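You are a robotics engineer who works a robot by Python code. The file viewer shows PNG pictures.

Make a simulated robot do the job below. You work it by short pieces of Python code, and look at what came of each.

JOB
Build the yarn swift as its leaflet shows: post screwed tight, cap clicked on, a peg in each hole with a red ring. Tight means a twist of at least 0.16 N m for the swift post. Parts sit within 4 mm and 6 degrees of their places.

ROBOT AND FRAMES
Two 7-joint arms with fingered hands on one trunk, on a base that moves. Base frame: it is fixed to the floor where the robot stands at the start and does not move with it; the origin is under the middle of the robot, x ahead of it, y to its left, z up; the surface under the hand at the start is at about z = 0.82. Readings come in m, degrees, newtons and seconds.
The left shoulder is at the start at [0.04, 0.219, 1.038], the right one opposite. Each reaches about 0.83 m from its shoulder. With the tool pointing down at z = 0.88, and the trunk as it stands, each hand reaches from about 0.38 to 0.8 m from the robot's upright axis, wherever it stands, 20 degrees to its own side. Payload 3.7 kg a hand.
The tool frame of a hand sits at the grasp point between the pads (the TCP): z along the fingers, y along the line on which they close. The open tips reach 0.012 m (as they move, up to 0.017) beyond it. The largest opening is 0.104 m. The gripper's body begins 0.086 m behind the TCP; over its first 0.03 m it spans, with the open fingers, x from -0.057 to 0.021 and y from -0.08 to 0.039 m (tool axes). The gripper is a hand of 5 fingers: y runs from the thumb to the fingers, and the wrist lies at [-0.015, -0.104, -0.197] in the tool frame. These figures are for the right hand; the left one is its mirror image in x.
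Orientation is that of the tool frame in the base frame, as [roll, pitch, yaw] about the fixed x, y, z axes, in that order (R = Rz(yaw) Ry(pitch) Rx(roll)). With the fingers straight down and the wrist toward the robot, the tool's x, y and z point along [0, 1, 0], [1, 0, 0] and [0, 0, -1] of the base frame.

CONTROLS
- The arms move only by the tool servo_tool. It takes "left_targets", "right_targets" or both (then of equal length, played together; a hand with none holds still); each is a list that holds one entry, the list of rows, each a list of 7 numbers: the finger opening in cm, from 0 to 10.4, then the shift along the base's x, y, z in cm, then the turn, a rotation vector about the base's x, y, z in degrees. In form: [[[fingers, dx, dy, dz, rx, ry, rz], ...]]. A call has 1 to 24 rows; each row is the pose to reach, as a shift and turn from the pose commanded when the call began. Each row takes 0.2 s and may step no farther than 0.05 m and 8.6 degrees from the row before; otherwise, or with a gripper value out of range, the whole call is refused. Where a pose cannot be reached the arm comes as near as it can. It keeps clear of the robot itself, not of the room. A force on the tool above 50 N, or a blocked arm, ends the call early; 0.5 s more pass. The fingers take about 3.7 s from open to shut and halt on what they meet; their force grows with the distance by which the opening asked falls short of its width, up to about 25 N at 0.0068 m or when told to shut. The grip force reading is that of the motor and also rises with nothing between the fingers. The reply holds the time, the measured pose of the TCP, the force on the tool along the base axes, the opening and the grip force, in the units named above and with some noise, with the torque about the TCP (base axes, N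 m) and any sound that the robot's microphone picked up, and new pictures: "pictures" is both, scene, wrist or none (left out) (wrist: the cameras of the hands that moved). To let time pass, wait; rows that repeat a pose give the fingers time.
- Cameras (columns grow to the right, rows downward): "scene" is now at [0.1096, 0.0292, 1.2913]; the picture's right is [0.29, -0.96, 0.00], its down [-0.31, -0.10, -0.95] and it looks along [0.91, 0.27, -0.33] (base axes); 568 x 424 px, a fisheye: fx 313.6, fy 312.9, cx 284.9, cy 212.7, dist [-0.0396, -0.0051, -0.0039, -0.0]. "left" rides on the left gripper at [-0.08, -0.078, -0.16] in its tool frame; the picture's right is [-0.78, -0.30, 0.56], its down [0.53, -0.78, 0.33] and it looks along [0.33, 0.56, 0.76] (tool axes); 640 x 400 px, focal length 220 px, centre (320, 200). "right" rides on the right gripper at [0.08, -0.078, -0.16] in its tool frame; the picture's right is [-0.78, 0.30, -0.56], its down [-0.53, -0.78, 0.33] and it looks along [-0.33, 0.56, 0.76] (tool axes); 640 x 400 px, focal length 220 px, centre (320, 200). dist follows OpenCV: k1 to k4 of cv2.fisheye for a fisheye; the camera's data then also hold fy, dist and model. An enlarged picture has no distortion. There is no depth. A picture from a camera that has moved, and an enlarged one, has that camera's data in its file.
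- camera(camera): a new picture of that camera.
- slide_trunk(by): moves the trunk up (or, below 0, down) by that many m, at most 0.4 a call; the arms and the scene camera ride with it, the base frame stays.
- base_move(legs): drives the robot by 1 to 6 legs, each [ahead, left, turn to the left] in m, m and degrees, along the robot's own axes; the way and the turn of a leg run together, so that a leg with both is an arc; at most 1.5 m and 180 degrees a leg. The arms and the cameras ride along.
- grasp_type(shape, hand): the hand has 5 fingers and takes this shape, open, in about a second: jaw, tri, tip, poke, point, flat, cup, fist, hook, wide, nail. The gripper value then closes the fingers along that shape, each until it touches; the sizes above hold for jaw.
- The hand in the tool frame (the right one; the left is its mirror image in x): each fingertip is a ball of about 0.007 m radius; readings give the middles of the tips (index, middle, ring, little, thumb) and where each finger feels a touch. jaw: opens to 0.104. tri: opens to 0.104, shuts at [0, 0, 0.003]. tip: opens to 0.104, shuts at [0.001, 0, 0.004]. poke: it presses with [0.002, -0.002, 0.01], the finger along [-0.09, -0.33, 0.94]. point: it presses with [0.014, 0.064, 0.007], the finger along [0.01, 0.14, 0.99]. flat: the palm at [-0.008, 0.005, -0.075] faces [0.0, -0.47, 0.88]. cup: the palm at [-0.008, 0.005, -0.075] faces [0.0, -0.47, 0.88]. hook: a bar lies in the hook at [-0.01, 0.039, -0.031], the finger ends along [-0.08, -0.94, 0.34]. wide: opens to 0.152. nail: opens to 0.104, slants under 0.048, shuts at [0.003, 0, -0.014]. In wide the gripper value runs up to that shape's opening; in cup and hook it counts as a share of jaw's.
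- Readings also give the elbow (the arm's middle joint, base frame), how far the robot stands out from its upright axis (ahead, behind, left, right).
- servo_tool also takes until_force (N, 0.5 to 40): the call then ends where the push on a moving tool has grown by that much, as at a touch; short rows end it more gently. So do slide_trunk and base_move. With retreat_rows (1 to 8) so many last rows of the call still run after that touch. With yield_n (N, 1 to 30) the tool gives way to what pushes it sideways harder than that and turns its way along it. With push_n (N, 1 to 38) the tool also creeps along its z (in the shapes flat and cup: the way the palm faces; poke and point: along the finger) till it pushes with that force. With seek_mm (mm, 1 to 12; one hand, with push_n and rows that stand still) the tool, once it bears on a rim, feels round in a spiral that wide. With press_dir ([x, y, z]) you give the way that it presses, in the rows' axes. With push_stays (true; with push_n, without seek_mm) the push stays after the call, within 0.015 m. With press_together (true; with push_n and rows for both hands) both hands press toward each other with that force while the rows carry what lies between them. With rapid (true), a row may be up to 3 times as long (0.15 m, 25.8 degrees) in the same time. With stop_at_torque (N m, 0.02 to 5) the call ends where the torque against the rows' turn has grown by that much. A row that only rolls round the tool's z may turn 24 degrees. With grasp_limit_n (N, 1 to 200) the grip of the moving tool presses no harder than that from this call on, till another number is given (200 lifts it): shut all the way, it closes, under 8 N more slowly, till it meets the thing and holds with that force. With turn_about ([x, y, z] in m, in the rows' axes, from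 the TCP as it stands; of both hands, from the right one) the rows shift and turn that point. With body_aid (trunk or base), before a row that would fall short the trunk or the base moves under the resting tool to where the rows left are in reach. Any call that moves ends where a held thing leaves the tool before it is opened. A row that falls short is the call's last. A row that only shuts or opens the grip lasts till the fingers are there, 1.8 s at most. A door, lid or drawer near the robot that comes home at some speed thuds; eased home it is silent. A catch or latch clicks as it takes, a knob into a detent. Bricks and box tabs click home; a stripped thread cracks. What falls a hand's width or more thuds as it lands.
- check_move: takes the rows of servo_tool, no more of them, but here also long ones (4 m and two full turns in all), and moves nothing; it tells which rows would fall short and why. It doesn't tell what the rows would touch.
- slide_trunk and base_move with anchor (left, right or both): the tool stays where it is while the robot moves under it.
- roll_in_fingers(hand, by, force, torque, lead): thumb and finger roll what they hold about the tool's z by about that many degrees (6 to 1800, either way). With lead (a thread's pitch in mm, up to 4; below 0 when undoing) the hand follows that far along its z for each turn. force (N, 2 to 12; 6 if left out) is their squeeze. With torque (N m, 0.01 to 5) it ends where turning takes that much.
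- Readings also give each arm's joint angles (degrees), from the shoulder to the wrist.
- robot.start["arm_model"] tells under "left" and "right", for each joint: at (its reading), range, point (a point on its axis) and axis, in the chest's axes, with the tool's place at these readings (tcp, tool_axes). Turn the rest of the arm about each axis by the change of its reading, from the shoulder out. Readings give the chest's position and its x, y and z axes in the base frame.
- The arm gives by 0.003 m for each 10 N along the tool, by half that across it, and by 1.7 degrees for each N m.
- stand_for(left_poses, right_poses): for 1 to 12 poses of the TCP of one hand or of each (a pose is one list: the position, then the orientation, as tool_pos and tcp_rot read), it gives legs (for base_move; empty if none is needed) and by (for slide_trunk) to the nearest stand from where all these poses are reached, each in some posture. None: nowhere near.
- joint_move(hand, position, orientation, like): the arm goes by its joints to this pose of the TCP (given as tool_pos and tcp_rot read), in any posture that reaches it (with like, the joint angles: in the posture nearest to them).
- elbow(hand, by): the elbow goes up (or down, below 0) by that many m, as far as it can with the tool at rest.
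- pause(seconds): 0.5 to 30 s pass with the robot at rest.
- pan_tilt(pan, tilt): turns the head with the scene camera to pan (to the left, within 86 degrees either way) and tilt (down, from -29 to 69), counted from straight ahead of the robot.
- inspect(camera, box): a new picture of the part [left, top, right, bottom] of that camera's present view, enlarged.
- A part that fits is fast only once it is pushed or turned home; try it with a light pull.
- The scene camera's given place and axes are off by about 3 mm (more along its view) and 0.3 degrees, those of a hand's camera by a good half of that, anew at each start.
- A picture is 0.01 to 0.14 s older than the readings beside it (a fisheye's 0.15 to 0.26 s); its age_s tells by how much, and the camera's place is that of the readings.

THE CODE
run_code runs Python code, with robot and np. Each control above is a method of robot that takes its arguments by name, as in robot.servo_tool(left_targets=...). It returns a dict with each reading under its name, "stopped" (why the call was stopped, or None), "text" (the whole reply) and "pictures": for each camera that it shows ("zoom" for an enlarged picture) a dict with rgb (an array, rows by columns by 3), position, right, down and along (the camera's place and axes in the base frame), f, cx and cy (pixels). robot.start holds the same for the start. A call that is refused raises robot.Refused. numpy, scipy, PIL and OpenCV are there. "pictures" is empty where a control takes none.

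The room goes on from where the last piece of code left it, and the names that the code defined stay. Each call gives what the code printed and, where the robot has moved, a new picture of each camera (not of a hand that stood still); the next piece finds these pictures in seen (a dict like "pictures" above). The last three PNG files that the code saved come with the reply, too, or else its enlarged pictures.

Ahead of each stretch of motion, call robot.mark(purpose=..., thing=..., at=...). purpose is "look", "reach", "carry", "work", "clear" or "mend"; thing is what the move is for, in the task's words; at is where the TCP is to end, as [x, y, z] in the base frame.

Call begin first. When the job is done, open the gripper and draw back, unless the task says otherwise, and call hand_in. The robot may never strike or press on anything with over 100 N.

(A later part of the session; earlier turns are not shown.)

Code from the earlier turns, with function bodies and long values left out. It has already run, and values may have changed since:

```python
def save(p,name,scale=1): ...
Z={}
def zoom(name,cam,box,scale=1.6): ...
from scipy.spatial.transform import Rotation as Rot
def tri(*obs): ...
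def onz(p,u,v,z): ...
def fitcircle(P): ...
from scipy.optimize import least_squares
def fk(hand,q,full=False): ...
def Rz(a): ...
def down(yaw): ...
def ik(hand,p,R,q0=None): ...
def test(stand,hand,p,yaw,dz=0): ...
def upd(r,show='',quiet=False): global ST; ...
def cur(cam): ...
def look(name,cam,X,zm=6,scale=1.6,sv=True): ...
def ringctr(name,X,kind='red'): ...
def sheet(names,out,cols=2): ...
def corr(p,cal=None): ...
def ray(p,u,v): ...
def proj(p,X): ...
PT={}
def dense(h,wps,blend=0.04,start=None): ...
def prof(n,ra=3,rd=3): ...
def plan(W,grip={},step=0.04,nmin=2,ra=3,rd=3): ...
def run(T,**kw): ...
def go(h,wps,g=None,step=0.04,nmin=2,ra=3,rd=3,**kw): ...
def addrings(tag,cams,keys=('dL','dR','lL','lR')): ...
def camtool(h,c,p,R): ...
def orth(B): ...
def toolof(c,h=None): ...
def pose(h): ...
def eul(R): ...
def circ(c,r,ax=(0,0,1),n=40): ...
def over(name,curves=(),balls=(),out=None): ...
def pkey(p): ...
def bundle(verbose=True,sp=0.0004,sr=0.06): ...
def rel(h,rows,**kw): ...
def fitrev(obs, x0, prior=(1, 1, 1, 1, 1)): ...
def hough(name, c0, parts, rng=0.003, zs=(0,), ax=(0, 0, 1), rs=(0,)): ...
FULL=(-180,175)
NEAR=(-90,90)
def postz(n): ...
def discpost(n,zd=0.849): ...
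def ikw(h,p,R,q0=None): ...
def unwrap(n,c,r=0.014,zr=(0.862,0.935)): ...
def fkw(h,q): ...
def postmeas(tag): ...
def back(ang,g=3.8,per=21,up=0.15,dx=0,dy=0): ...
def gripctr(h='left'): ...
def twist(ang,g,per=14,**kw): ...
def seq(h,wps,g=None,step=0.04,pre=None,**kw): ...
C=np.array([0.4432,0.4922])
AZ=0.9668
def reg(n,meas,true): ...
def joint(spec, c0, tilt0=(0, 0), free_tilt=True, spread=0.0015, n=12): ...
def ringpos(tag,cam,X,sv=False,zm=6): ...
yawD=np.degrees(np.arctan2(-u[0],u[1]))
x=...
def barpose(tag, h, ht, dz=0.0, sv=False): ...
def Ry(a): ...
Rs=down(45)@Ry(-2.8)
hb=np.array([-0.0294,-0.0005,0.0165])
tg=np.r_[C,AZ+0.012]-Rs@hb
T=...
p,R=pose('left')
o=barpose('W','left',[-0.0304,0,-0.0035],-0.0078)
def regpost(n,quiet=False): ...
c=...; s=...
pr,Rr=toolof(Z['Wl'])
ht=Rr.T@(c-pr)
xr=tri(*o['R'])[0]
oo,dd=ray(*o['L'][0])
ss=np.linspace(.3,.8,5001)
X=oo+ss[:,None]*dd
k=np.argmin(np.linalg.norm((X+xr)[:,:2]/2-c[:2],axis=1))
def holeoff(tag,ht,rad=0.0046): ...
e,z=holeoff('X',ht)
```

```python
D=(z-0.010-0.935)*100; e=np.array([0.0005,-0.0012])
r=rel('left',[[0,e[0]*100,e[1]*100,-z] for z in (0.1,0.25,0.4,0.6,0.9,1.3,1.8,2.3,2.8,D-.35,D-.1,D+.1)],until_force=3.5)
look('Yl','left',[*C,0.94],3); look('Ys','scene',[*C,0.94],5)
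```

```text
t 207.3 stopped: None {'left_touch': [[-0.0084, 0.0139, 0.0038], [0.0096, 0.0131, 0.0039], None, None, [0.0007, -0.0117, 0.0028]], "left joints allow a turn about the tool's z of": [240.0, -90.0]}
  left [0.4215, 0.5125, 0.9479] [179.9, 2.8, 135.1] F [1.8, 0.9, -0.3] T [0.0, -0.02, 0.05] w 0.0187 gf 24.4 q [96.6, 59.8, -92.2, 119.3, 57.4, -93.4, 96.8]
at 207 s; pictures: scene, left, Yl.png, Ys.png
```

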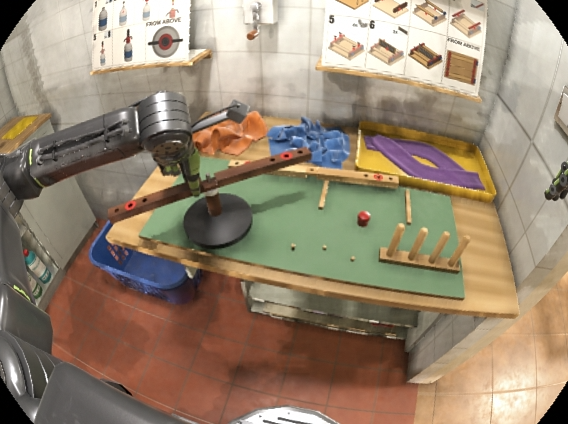

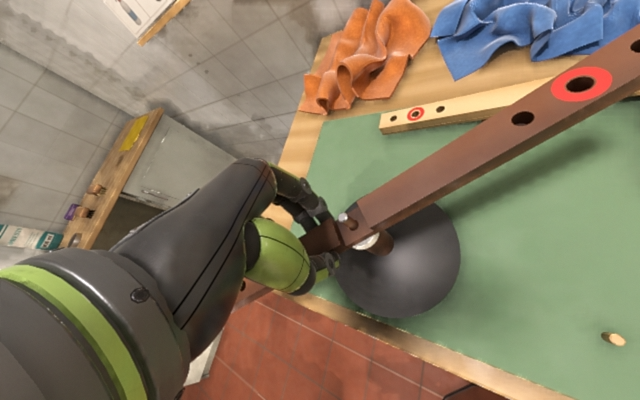

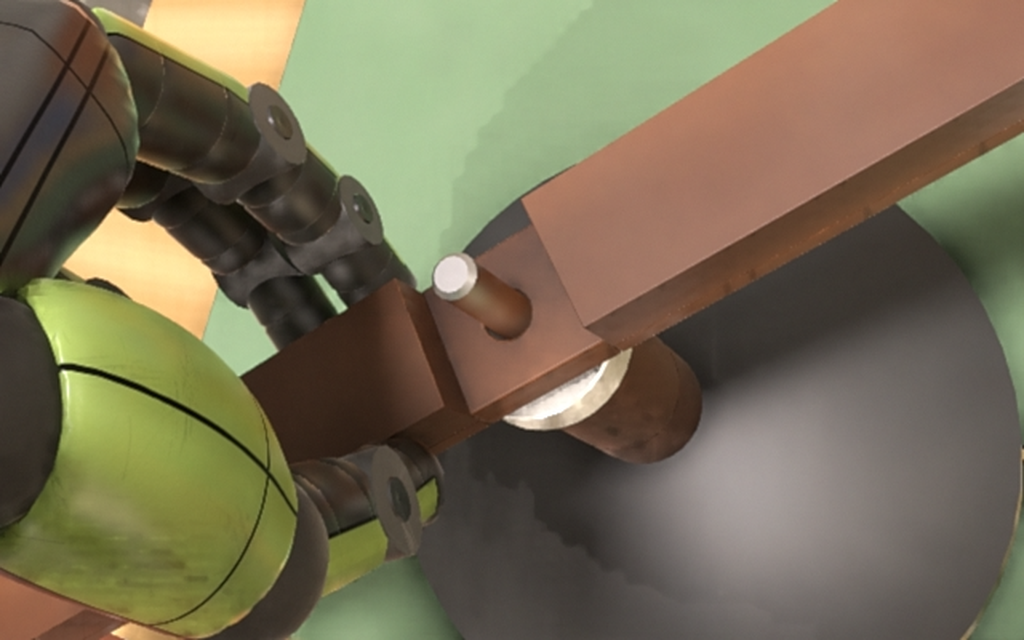

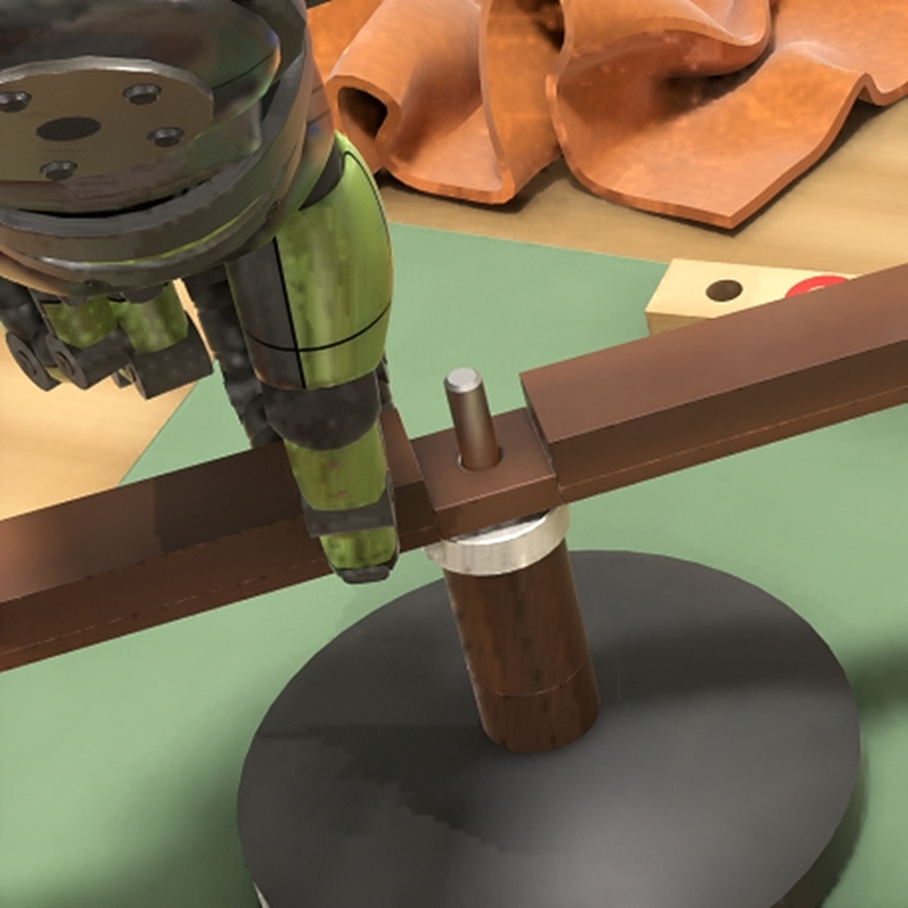

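```python
p,R=pose('left')
robot.mark(purpose='carry',thing='dark arm',at=[0.430,0.518,0.948])
r=rel('left',[[0,0,0,0,0,0,-18*s] for s in prof(6,2,3)[0]],turn_about=[float(a) for a in R@ht])
lL,lR=PT['lL'],PT['lR']; print(ringpos('u1','scene',lL),lL,ringpos('u2','scene',lR),lR)
u=(lL-lR); u/=np.linalg.norm(u); yawL=np.degrees(np.arctan2(-u[0],u[1])); mid=(lL+lR)/2; print(yawL,mid,np.degrees(u[2]))
G=mid+u*0.035; G[2]-=0.0055; Rd=down(yawL); p,R=pose('left')
robot.mark(purpose='reach',thing='light arm',at=[float(a) for a in G])
T=seq('left',[(p+[0,0,0.06],None,0.02),(G+[-0.01,0.01,0.14],Rd,0.05),(G+[0,0,0.032],Rd)],g=4.4,step=0.036,pre=4.4,ra=3,rd=4)
r=run(T); print(r['left_elbow'])
p,R=pose('left'); print(p,eul(R))
look('Ul','left',mid+u*0.02,3); look('Us','scene',mid+u*0.02+[0,0,.04],3)
d=hough('Ul',mid,[(0,.0046,FULL)],rng=0.005); print(d,R.T@(d[0]-p))
```

```text
t 208.7 stopped: None {'left_touch': [[-0.0079, 0.0132, 0.0039], [0.0088, 0.0149, 0.0044], None, None, [0.0011, -0.0128, 0.0031]], "left joints allow a turn about the tool's z of": [220.0, -130.0]}
  left [0.43, 0.5164, 0.9482] [179.4, 2.8, 117.3] F [1.4, 0.0, -1.4] T [0.04, 0.02, 0.04] w 0.0187 gf 23.8 q [95.5, 65.4, -91.0, 118.7, 58.2, -79.9, 76.9]
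[0.6272 0.5073 0.8535] [0.6267 0.5066 0.8535] [0.6788 0.191  0.8669] [0.6784 0.191  0.8669]
9.29828526531326 [0.6526 0.3488 0.8602] -2.396292780806662
t 213.2 stopped: None {"left joints allow a turn about the tool's z of": [60.0, -50.0]}
  left [0.6473, 0.3816, 0.8831] [-179.5, 0.1, 99.4] F [0.1, 0.2, 0.7] T [0.0, 0.0, 0.01] w 0.0433 gf 0.1 q [87.6, 20.4, -92.1, 59.7, 62.4, -60.2, 50.0]
[0.2844, 0.519, 1.1059]
[0.6464 0.3816 0.883 ] [-179.39   -0.03   99.4 ]
(array([0.6515, 0.3493, 0.8602]), 7.732, 0.0) [-0.0327 -0.      0.0228]
at 213 s; pictures: scene, left, Ul.png, Us.png
```

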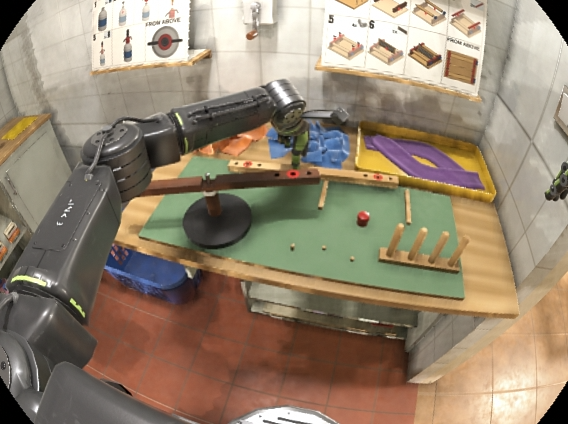

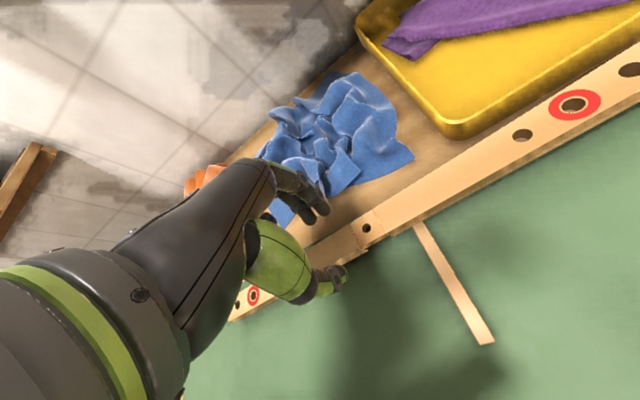

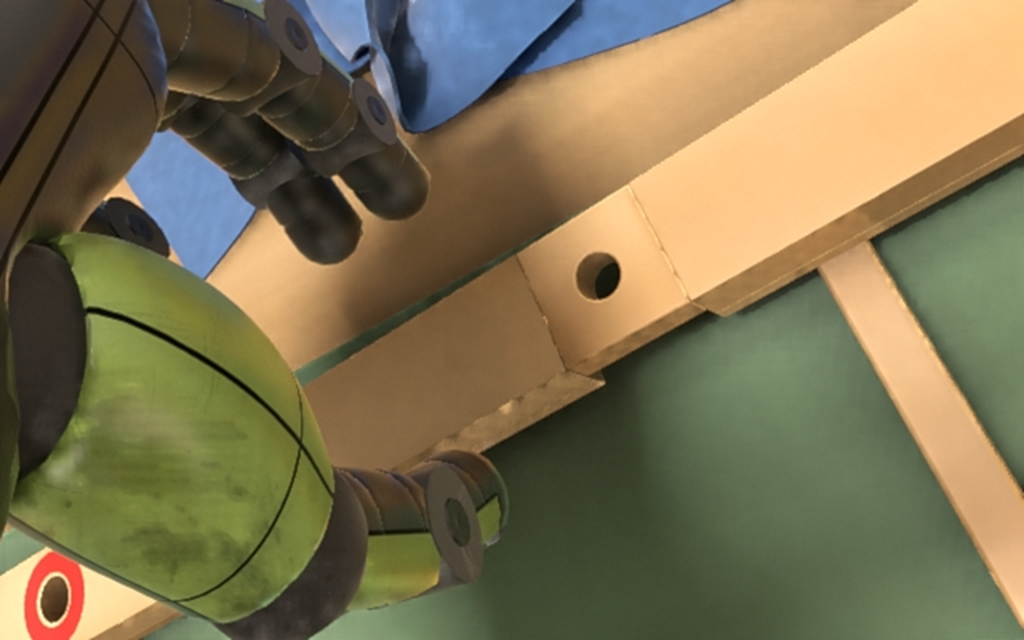

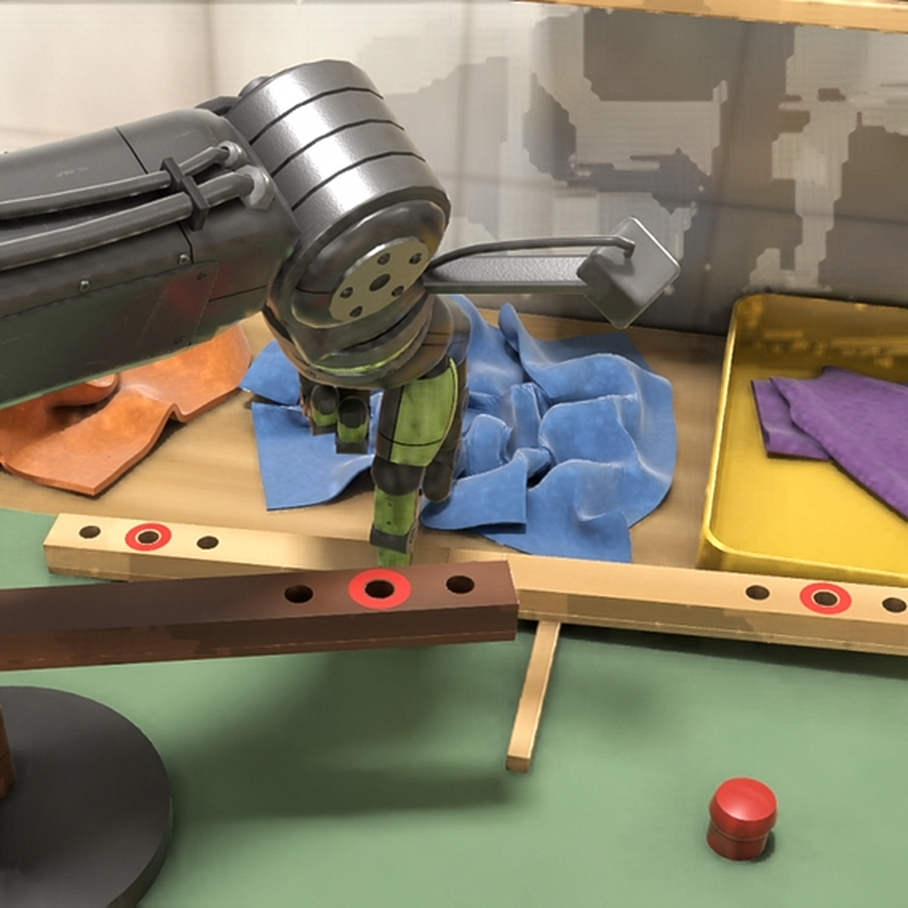

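```python
e=R@[0.002,-0.0003,0]*100
r=rel('left',[[4.0,e[0]*.6,e[1]*.6,-0.6,0,.2],[4.0,e[0],e[1],-1.6,0,.4],[4.0,e[0],e[1],-2.5,0,.5],[4.0,e[0],e[1],-2.95,0,.5],[0,e[0],e[1],-2.95,0,.5],[0,e[0],e[1],-2.95,0,.5]],grasp_limit_n=24); print(r['left_fingertips'])
if sum(t is not None for t in r.get('left_touch',[]))==3:
    robot.mark(purpose='carry',thing='light arm',at=[0.474,0.508,0.948])
    p,R=pose('left')
    r=go('left',[(p+[0,0,0.07],None)],step=0.018,ra=4,rd=2)
    p,R=pose('left'); print(p,eul(R))
    o=barpose('V','left',[-0.035,0,-0.006])
    look('Ul','left',p+R@[-.035,0,0],3); look('Us','scene',[*C,.95],2.2)
```

```text
t 216.5 stopped: None {'left_mean force': [-0.2, -0.2, -0.03], 'left_touch': [[-0.0085, 0.0152, 0.0043], [0.008, 0.0147, 0.0029], None, None, [0.0006, -0.0116, 0.0016]], 'right_mean force': [-0.26, 0.35, -0.01], "left joints allow a turn about the tool's z of": [60.0, -60.0]}
  left [0.6439, 0.3847, 0.8543] [-179.6, 0.1, 99.4] F [-0.7, -0.8, 0.4] T [0.01, -0.01, -0.03] w 0.0225 gf 24.0 q [84.6, 20.8, -92.5, 59.8, 60.0, -57.7, 51.2]
[[-0.0081, 0.0189, 0.0044], [0.0083, 0.0192, 0.0028], [0.0246, -0.0056, -0.0643], [0.0361, -0.0067, -0.0691], [0.0006, -0.0163, 0.0018]]
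t 218.3 stopped: None {'left_touch': [[-0.0074, 0.0142, 0.0047], [0.0073, 0.0154, 0.0032], None, None, [-0.0001, -0.0106, 0.0019]], "left joints allow a turn about the tool's z of": [60.0, -60.0]}
  left [0.6436, 0.3843, 0.9244] [-179.5, 0.0, 99.4] F [0.3, 0.0, -0.7] T [0.04, -0.02, -0.02] w 0.0219 gf 24.2 q [91.3, 21.6, -90.8, 61.6, 64.7, -64.1, 48.5]
[0.6434 0.3846 0.9255] [-179.39   -0.05   99.46]
L [('VLscene', np.float64(487.86193265007324), np.float64(500.30819912152276))]
R ['VRscene', 'VRleft', 'VRright'] [0.6772 0.1909 0.9277] [0.474  0.3051 0.7318] tool [-0.1967  0.0014 -0.0024]
at 218 s; pictures: scene, left, Ul.png, Us.png
```

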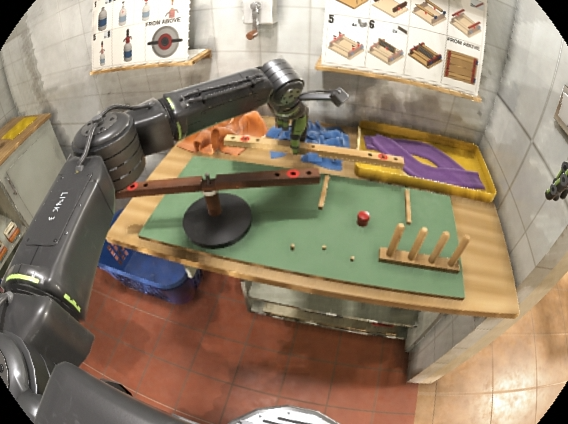

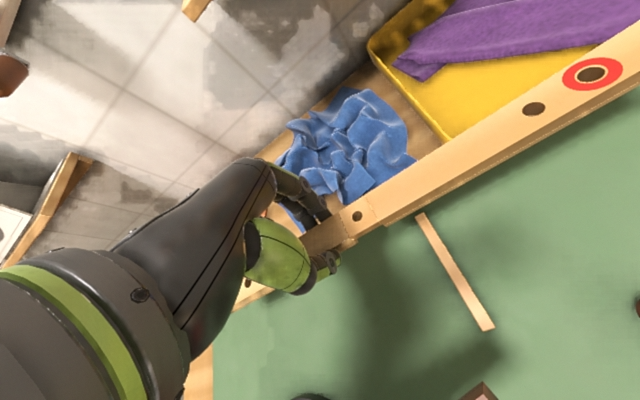

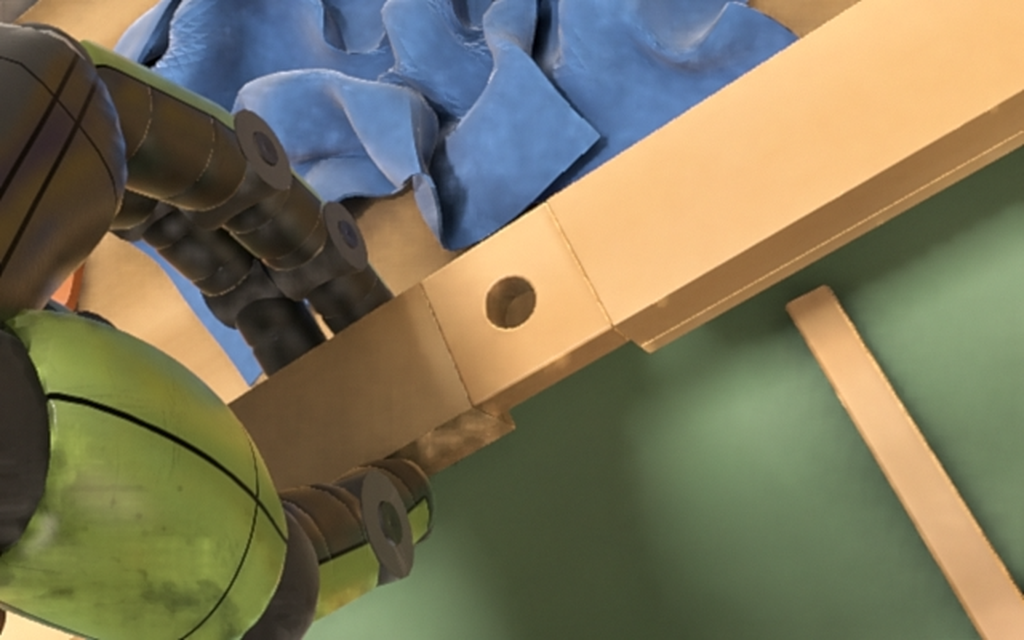

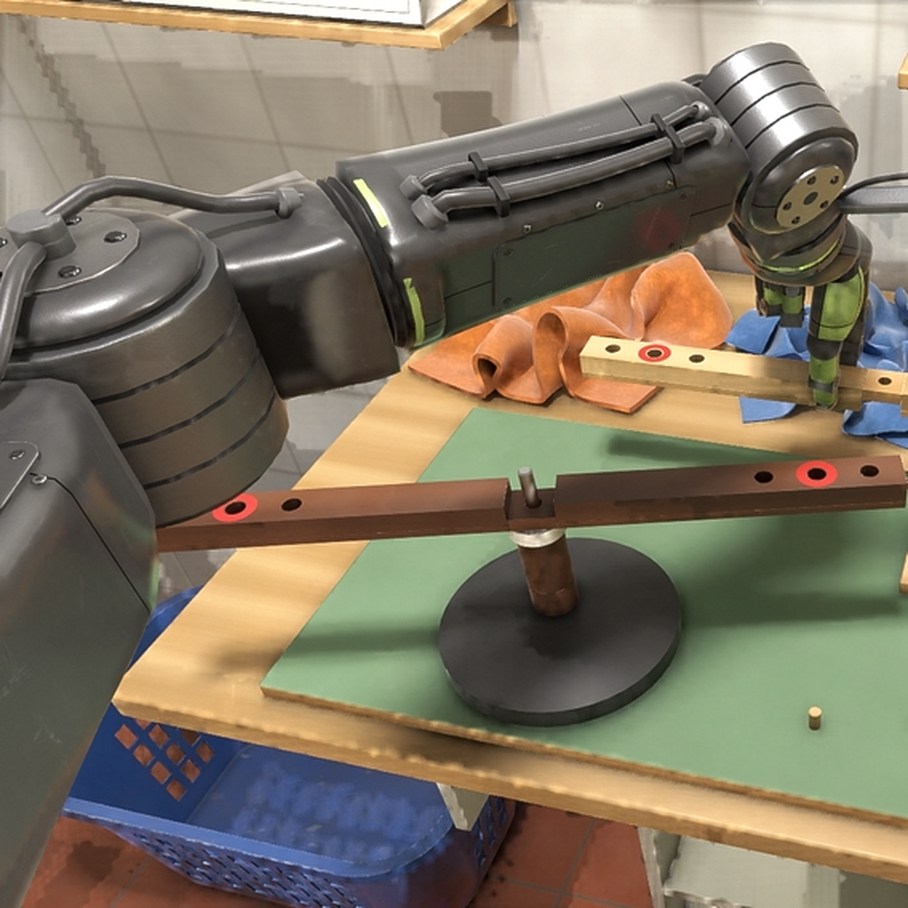

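```python
def fitbar(obsL,obsR,obsC,x0):
    def f(x):
        d=np.array([-np.sin(x[3])*np.cos(x[4]),np.cos(x[3])*np.cos(x[4]),np.sin(x[4])]); res=[]
        for ob,s in ((obsL,.16),(obsR,-.16),(obsC,0)):
            for q in ob: oo,dd=ray(*q); res+=list(np.cross(x[:3]+s*d-oo,dd))
        return np.array(res)*1000
    s=least_squares(f,x0,x_scale=0.001); x=s.x
    return x[:3],np.array([-np.sin(x[3])*np.cos(x[4]),np.cos(x[3])*np.cos(x[4]),np.sin(x[4])]),np.degrees(x[3:]),np.abs(s.fun).max()
c,d,ang,er=fitbar(o['L'],o['R'],[('Ul',511,301),('Us',885,381)],[*(p+R@[-.036,0,-.005]),0.16,0]); print(c,ang,er)
ht=R.T@(c-p); bt=R.T@d; print(ht,bt)
a=onz('Us',*ringctr('Us',onz('Us',234,508,.953)),.953); b=onz('Us',*ringctr('Us',onz('Us',816,473,.953)),.953); print(a,b,(a+b)/2,np.linalg.norm(a-b))
cD,dD,angD,er=fitbar([('Us',234,508)],[('Us',816,473)],[],[*C,.953,.47,0]); print(cD,angD)
yawD=np.degrees(np.arctan2(-(a-b)[0],(a-b)[1])); print(yawD)
Rs=down(yawD-90+np.degrees(bt[1]))@Ry(np.degrees(bt[2])); print(Rs@bt)
tg=np.r_[C,AZ+0.009+0.017]-Rs@ht
T=plan({'left':[(p+[-0.005,0.005,0.10],None,0.04),(tg+[0.02,-0.01,0.03],Rs,0.03),(tg,Rs)]},step=0.03,ra=4,rd=5); print(len(T['left_targets'][0]),robot.check_move(**T)['text'][:100])
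```

```text
[0.6511 0.3486 0.9285] [9.4424 0.3819] 0.7232151741215498
[-0.0368  0.0016 -0.0031] [ 1.      0.0003 -0.0058]
Traceback (most recent call last):
  File "code60", line 12, in <module>
    a=onz('Us',*ringctr('Us',onz('Us',234,508,.953)),.953); b=onz('Us',*ringctr('Us',onz('Us',816,473,.953)),.953); print(a,b,(a+b)/2,np.linalg.norm(a-b))
TypeError: Value after * must be an iterable, not NoneType
at 218 s; pictures: none, as the robot has not moved
```

```python
a=onz('Us',234,508,.953); b=onz('Us',816,473,.953); print(a,b,(a+b)/2,np.linalg.norm(a-b))
yawD=np.degrees(np.arctan2(-(a-b)[0],(a-b)[1])); print(yawD)
Rs=down(yawD-90+np.degrees(bt[1]))@Ry(np.degrees(bt[2])); print(Rs@bt)
tg=np.r_[C,AZ+0.009+0.014]-Rs@ht
T=plan({'left':[(p+[-0.005,0.005,0.10],None,0.04),(tg+[0.02,-0.01,0.03],Rs,0.025),(tg,Rs)]},step=0.03,ra=4,rd=5); ck=robot.check_move(**T)['text']; print(len(T['left_targets'][0]),ck[:100])
if ck.startswith('every') and 20<yawD<35:
    r=run(T)
    p,R=pose('left'); print(tg,p,eul(R))
    o=barpose('W','left',ht,-0.001)
    look('Wl','left',[*C,AZ],3); look('Ws','scene',[*C,AZ-0.015],5)
```

```text
[0.3726 0.6365 0.953 ] [0.5139 0.3484 0.953 ] [0.4433 0.4925 0.953 ] 0.3209127938595183
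26.137123226187626
[0.8977 0.4405 0.    ]
21 every row is in reach
left fingertips at the last pose, as now bent (base frame): [[0.477, 0.49, 0.9
t 223.5 stopped: None {'left_touch': [[-0.008, 0.0153, 0.0041], [0.0075, 0.0139, 0.0032], None, None, [-0.0005, -0.0122, 0.0016]], "left joints allow a turn about the tool's z of": [60.0, -220.0]}
  left [0.4769, 0.509, 0.9858] [179.9, 0.4, 25.9] F [-0.2, 0.1, -1.3] T [0.05, 0.0, 0.01] w 0.0219 gf 24.3 q [85.0, 53.4, -68.9, 75.6, 111.0, -81.5, -48.6]
[0.4755 0.5098 0.9865] [0.4776 0.5093 0.987 ] [179.97   0.36  25.94]
WLright out of view 111.20973147970952 -112.59270605032538
L []
WRright out of view -128.86642371019082 -82.22903981248237
R ['WRscene', 'WRleft'] [0.3013 0.4207 0.9894] [0.422 0.422] tool [-0.1973  0.0025 -0.0011]
at 224 s; pictures: scene, left, Wl.png, Ws.png
```

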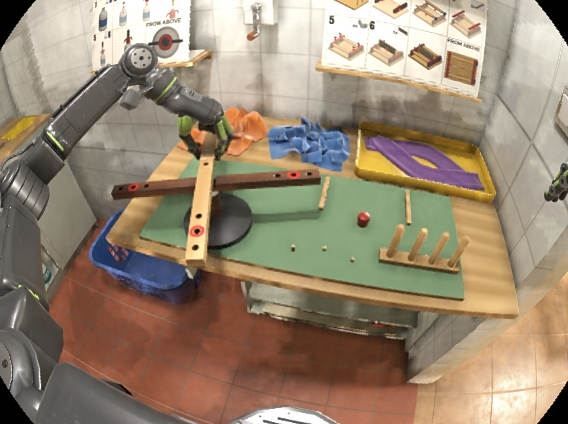

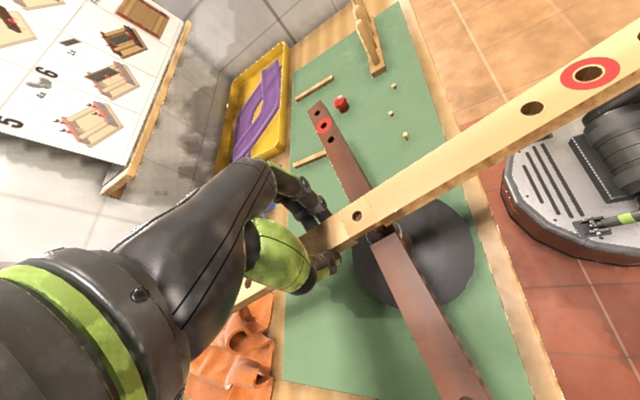

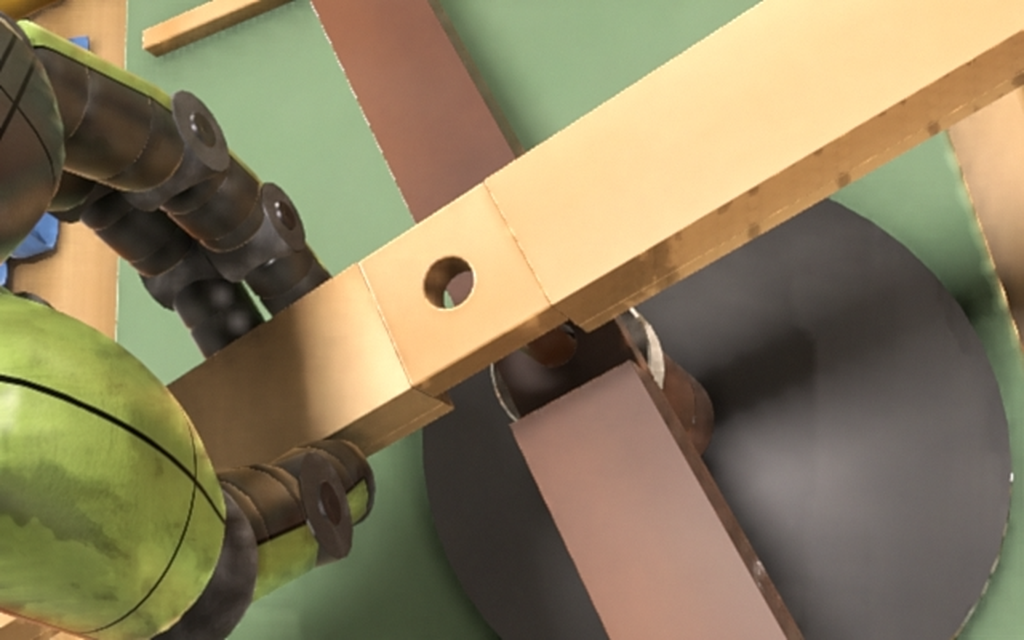

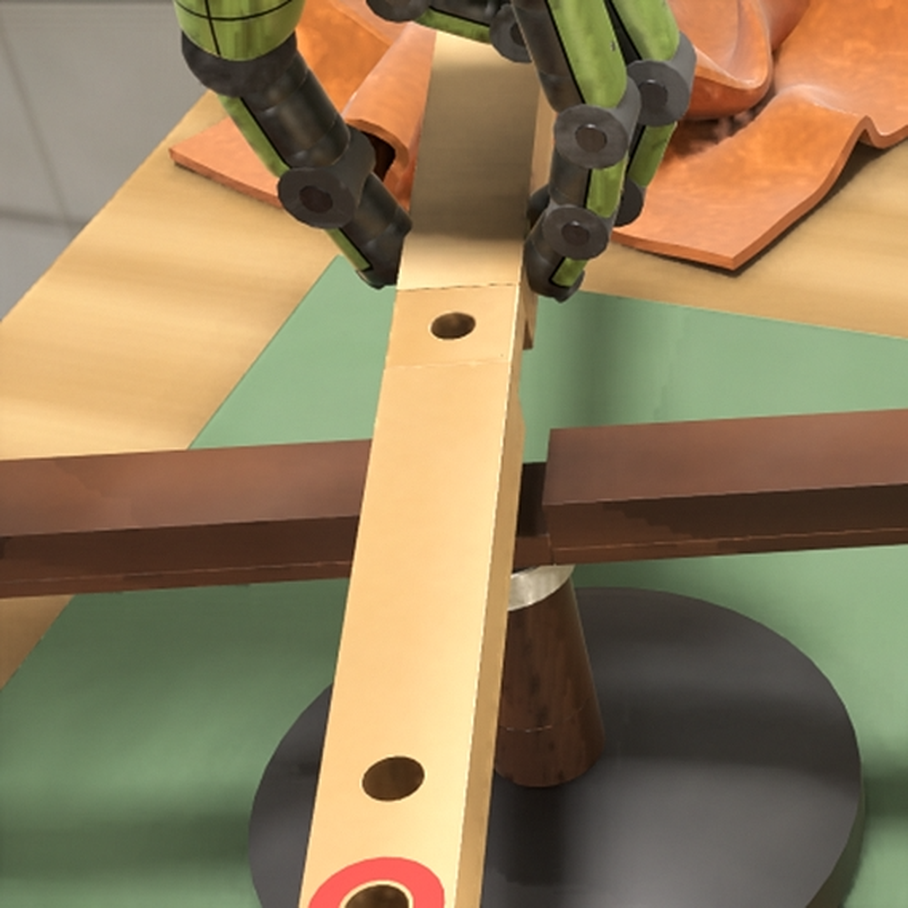

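```python
def regpost(n,quiet=False):
    d=hough(n,[*C,0.8485],[(0,.075,FULL)],rng=0.004)
    f=hough(n,[*d[0][:2],0.865],[(0,.014,NEAR)],rng=0.001)
    if not quiet: print(n,'disc',d,'foot',f)
    reg(n,(d[0]+f[0])/2,C)
for n in ('Wl','Ws'): regpost(n)
print('axle foot',hough('Wl',[*C,0.944],[(0,.004,NEAR)],rng=0.002))
k1,k2,k3,k4=[onz('Wl',*q,0.953) for q in ((511,425),(632,359),(609,638),(312,1))]; print(k1,k2,np.linalg.norm(k1-k2)); dd=(k3-k4)/np.linalg.norm(k3-k4); print('dark dir',np.degrees(np.arctan2(-dd[0],dd[1])),'notch ctr',(k1+k2)/2-dd*0.0137)
c,t,s=joint({'Wl':[(0,.0046,FULL)],'Ws':[(0,.0046,FULL)]},tri(('Wl',450,283),('Ws',453,325))[0],free_tilt=False,spread=0.0005); print(c,s)
pr,Rr=toolof(Z['Wl']); print(Rr.T@(c-pr),ht,pr+Rr@ht)
q=[onz('Wl',*a,c[2]) for a in ((359,264),(485,180),(552,306),(414,388),(765,1),(168,387))]; print(np.linalg.norm(q[0]-q[3]),np.linalg.norm(q[1]-q[2]),np.linalg.norm(q[0]-q[1])); dl=q[5]-q[4]; print('light dir',np.degrees(np.arctan2(dl[1],dl[0])))
for a,b in [((359,264),(519,284)),((414,388),(397,291)),((552,306),(386,367)),((485,180),(511,361))]: print(tri(('Wl',*a),('Ws',*b)))
a=ringpos('u1','scene',np.array([.3726,.6365,.953])); b=ringpos('u2','scene',np.array([.5139,.3484,.953])); print(a,b,np.degrees(np.arctan2(-(a-b)[0],(a-b)[1])))
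x=onz(*o['R'][0],0.9894)-onz('Ws',453,325,c[2]); print(np.degrees(np.arctan2(-x[1],-x[0])))
```

```text
Wl disc (array([0.4438, 0.4914, 0.8485]), 1.925, 0.0) foot (array([0.4437, 0.4914, 0.865 ]), 2.298, 0.0)
Ws disc (array([0.4436, 0.4928, 0.8485]), 2.619, 0.0) foot (array([0.4436, 0.4925, 0.865 ]), 2.961, 0.0)
axle foot (array([0.4424, 0.4925, 0.944 ]), 2.365, 0.0)
[0.4483 0.5096 0.953 ] [0.4249 0.4981 0.953 ] 0.026075768044086425
dark dir 25.643528868889582 notch ctr [0.4425 0.4915 0.953 ]
[0.4446 0.4922 0.9903] 16.68
[-0.037   0.0019 -0.003 ] [-0.0368  0.0016 -0.0031] [0.4447 0.4926 0.9904]
0.025752969536231848 0.026032673608043896 0.027057676385573708
light dir 26.45749398742861
(array([0.4623, 0.4869, 0.9902]), array([0.1088, 0.1088]))
(array([0.4507, 0.5099, 0.9903]), array([0.1723, 0.1723]))
(array([0.427 , 0.4979, 0.9903]), array([0.2999, 0.2999]))
(array([0.4381, 0.4746, 0.9905]), array([0.0687, 0.0687]))
Traceback (most recent call last):
  File "code62", line 14, in <module>
    a=ringpos('u1','scene',np.array([.3726,.6365,.953])); b=ringpos('u2','scene',np.array([.5139,.3484,.953])); print(a,b,np.degrees(np.arctan2(-(a-b)[0],(a-b)[1])))
                                                                                                                                                  ~^~
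TypeError: unsupported operand type(s) for -: 'NoneType' and 'float'
at 224 s; pictures: 461_zoom.png, 463_zoom.png
```

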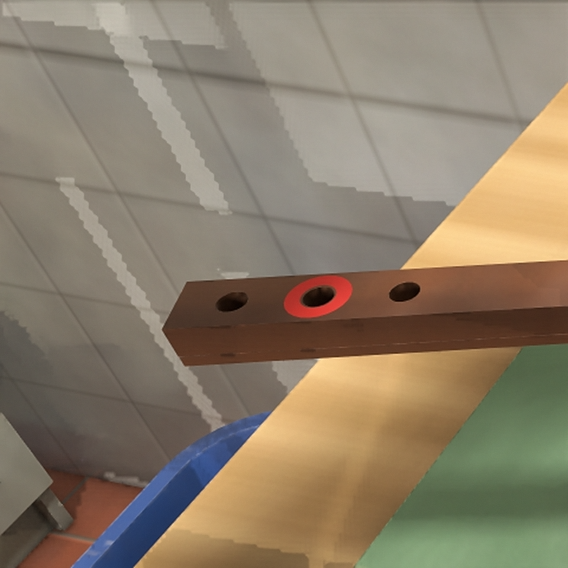

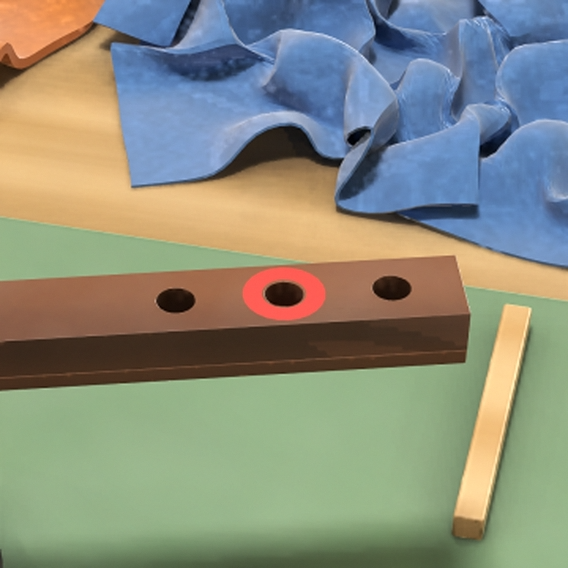

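```python
ht=np.array([-0.0369,0.0018,-0.003])
r=rel('left',[[0,-.1,0,-.5,0,0,-.2],[0,-.16,0,-1.1,0,0,-.4]],turn_about=[float(a) for a in R@ht])
e,z=holeoff('X',ht); e=e+[-0.0003,0]; print(e,z)
if np.linalg.norm(e)<0.0018:
    D=(z-0.953)*100
    r=rel('left',[[0,e[0]*90,e[1]*90,-z] for z in (0.05,0.2,0.4,0.6,0.9,1.2,1.5,1.8,2.1,D-.25,D,D+.15)],until_force=3.5)
    look('Yl','left',[*C,0.95],3); look('Ys','scene',[*C,0.95],5)
```

```text
t 224.4 stopped: None {'left_touch': [[-0.008, 0.0137, 0.0046], [0.0081, 0.0138, 0.0039], None, None, [0.0001, -0.0116, 0.0021]], "left joints allow a turn about the tool's z of": [60.0, -230.0]}
  left [0.4752, 0.5102, 0.9742] [179.9, 0.4, 26.0] F [-0.6, -0.4, -1.0] T [0.0, -0.04, 0.01] w 0.0225 gf 23.7 q [83.4, 54.0, -68.8, 76.5, 110.7, -80.2, -49.1]
Xl disc (array([0.4427, 0.492 , 0.8485]), 1.384, 0.0) foot (array([0.4428, 0.4916, 0.865 ]), 2.683, 0.0)
Xs disc (array([0.4437, 0.4927, 0.8485]), 2.66, 0.0) foot (array([0.4436, 0.4925, 0.865 ]), 2.53, 0.0)
hole by hand [0.4434 0.4929 0.9787] by both [0.4438 0.4925 0.9778] 16.59
[-0.0007 -0.0005] 0.977759148355734
t 226.9 stopped: stopped in row 10 (left hand): the force on the tool changed by as much as was asked; the commanded pose now lies on the row's line, as far along as the tool got {'left_touch': [[-0.0077, 0.0134, 0.0039], [0.0082, 0.0139, 0.0024], None, None, [0.001, -0.0123, 0.0021]], "left joints allow a turn about the tool's z of": [60.0, -230.0], 'stopped in row 10 (left hand)': "the force on the tool changed by as much as was asked; the commanded pose now lies on the row's line, as far along as the tool got"}
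  left [0.4755, 0.5097, 0.9571] [179.9, 0.5, 26.0] F [0.8, 0.8, 0.0] T [0.03, 0.0, 0.02] w 0.0225 gf 23.6 q [81.2, 54.4, -68.8, 77.4, 110.2, -78.3, -49.8]
at 227 s; pictures: scene, left, Xs.png, Yl.png, Ys.png
```

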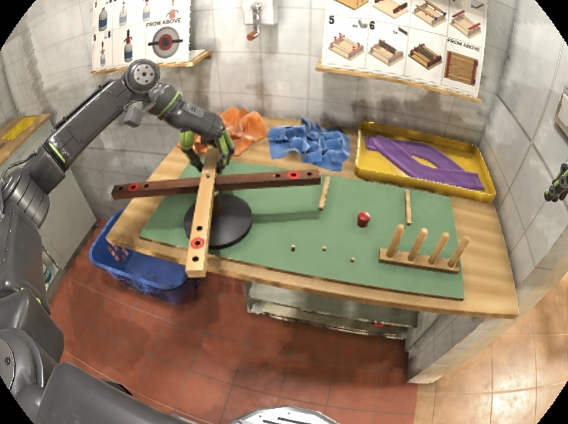

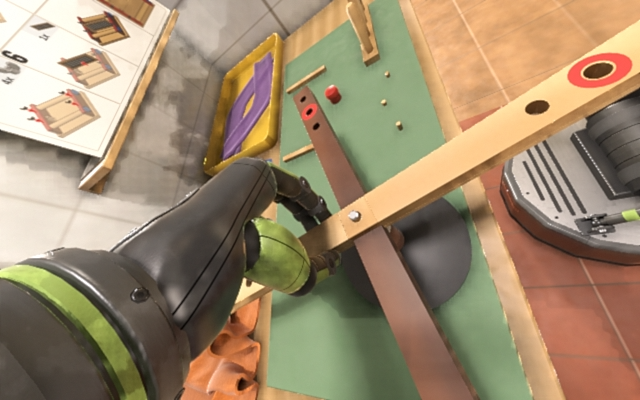

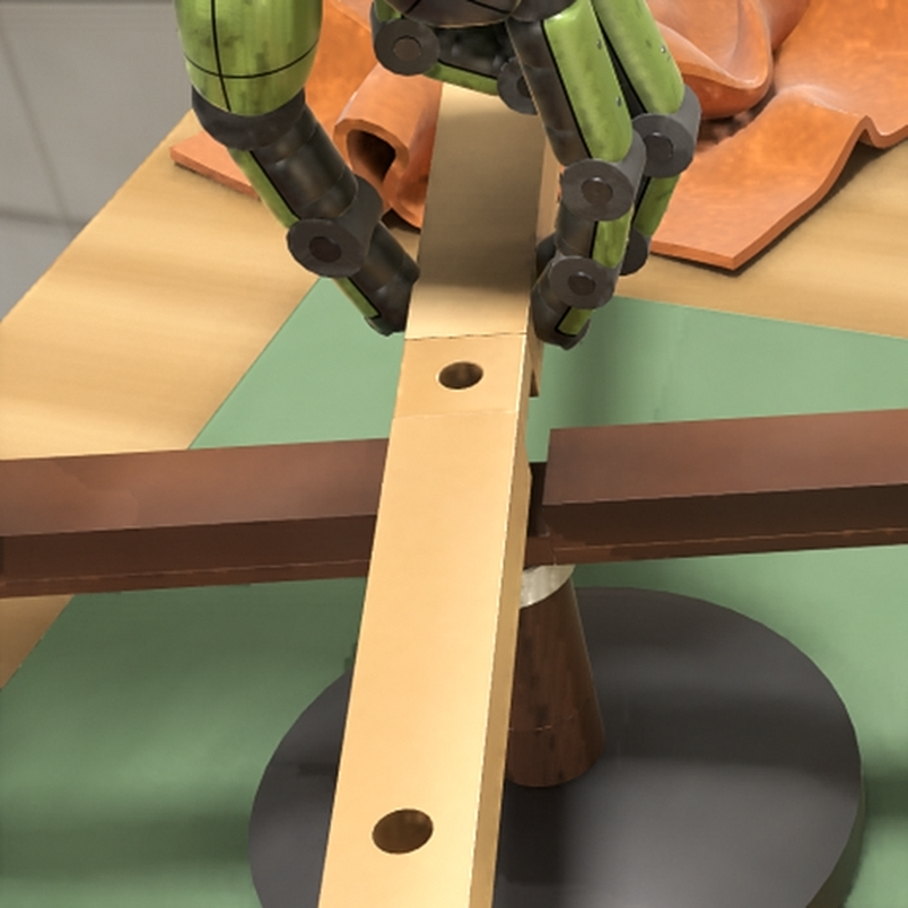

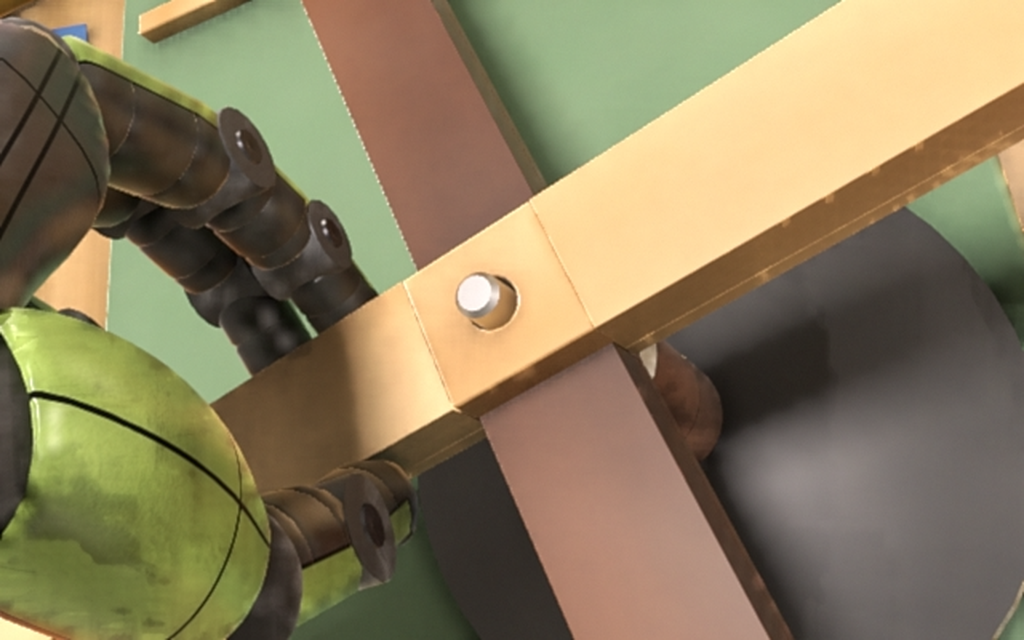

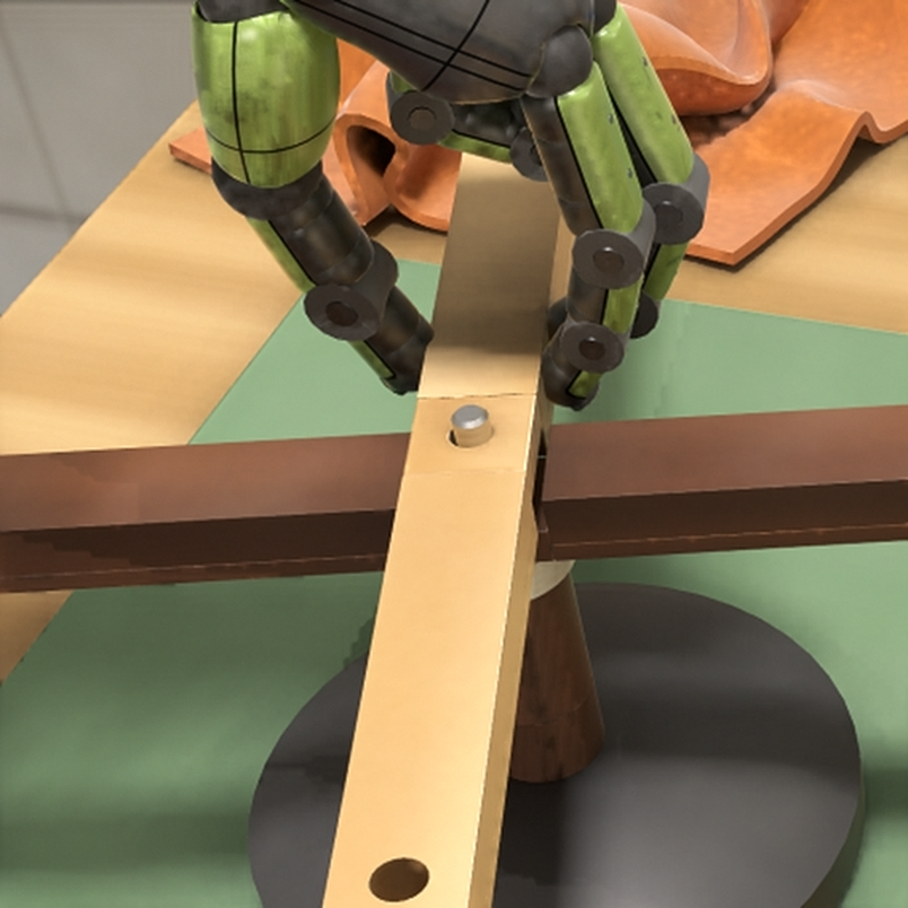

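```python
for n,uv in (('Yl',(475,294)),('Ys',(469,414))):
    a=hough(n,onz(n,*uv,AZ),[(0,.003,FULL)],rng=0.0006)[0]; print(n,'axle',a,hough(n,[*C,0.8485],[(0,.075,FULL)],rng=0.004)[0]); reg(n,a,C)
zt=0.9618
ul=np.array([np.cos(np.radians(26)),np.sin(np.radians(26)),0]); ud=np.array([-ul[1],ul[0],0])
def loc(X): X=X-np.r_[C,0]; return np.round([X@ul*1000,X@ud*1000],1)
print('light corners',[loc(onz('Yl',*q,zt)) for q in ((403,282),(529,201),(594,328),(456,408),(840,2),(215,403))])
print('light corners s',[loc(onz('Ys',*q,zt)) for q in ((417,398),(537,393),(405,476),(530,472),(322,905),(478,905))])
print('dark edges',[loc(onz('Yl',*q,0.953)) for q in ((302,1),(416,270),(480,416),(571,638),(431,1),(535,195),(613,343),(768,638))])
print('dark notch right',[loc(onz('Ys',*q,0.953)) for q in ((549,425),(543,500))])
print('light notch bottom',[loc(onz('Yl',*q,0.953)) for q in ((627,349),(487,422))])
look('Yz','left',[*C,0.955],6)
```

```text
Yl axle [0.4428 0.492  0.9668] [0.4456 0.4879 0.8485]
Ys axle [0.4434 0.4929 0.9668] [0.4436 0.4928 0.8485]
light corners [array([ 12.4, -11.9]), array([-14., -12.]), array([-13.7,  13.5]), array([12.4, 13.6]), array([-69.9, -12.2]), array([ 56.9, -11.6])]
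light corners s [array([12.7, 13.3]), array([ 12.1, -12.9]), array([-13.9,  13.2]), array([-15. , -13.3]), array([-134.4,   15.6]), array([-136.9,  -12.6])]
dark edges [array([ 11.6, -93.2]), array([ 12.2, -17.8]), array([12.1, 13.3]), array([12.9, 50.9]), array([-14., -70.]), array([-13.9, -17.6]), array([-13.6,  13.7]), array([-13.2,  61.5])]
dark notch right [array([ 11.7, -14.2]), array([-14. , -14.6])]
light notch bottom [array([-15.1,  15.7]), array([11.4, 14.8])]
at 227 s; pictures: Yz.png
```

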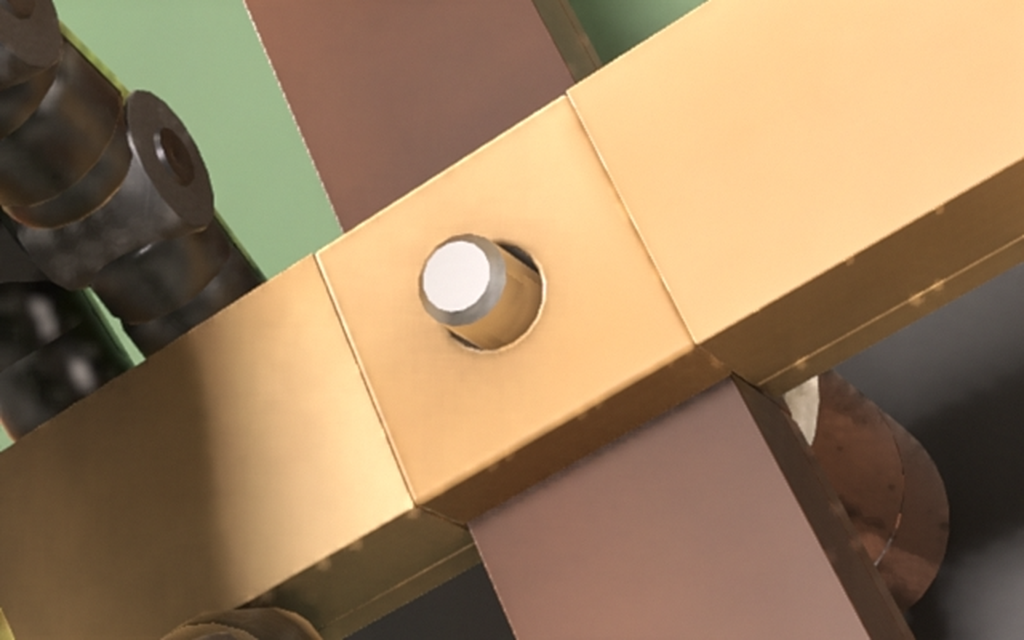

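```python
p,R=pose('left'); e=-ud*0.17
r=rel('left',[[0,e[0]*.6,e[1]*.6,0.03,0,0,-.3]]+[[0,e[0],e[1],-z,0,0,-.5] for z in (0.0,0.1,0.25,0.45,0.65,0.8,0.95)],until_force=4,turn_about=[float(a) for a in R@ht])
look('Yl','left',[*C,0.95],4); look('Ys','scene',[*C,0.95],5)
```

```text
t 228.7 stopped: stopped in row 6 (left hand): the force on the tool changed by as much as was asked; the commanded pose now lies on the row's line, as far along as the tool got {'left_touch': [[-0.0102, 0.0143, 0.0028], [0.0083, 0.0147, 0.0025], None, None, [0.0004, -0.0116, 0.0022]], "left joints allow a turn about the tool's z of": [60.0, -230.0], 'stopped in row 6 (left hand)': "the force on the tool changed by as much as was asked; the commanded pose now lies on the row's line, as far along as the tool got"}
  left [0.4766, 0.5076, 0.9557] [-180.0, 0.5, 25.3] F [0.8, 0.7, 1.7] T [0.02, 0.01, -0.02] w 0.0219 gf 23.9 q [81.0, 53.8, -68.6, 76.9, 110.0, -78.6, -50.1]
at 229 s; pictures: scene, Yl.png, Ys.png
```

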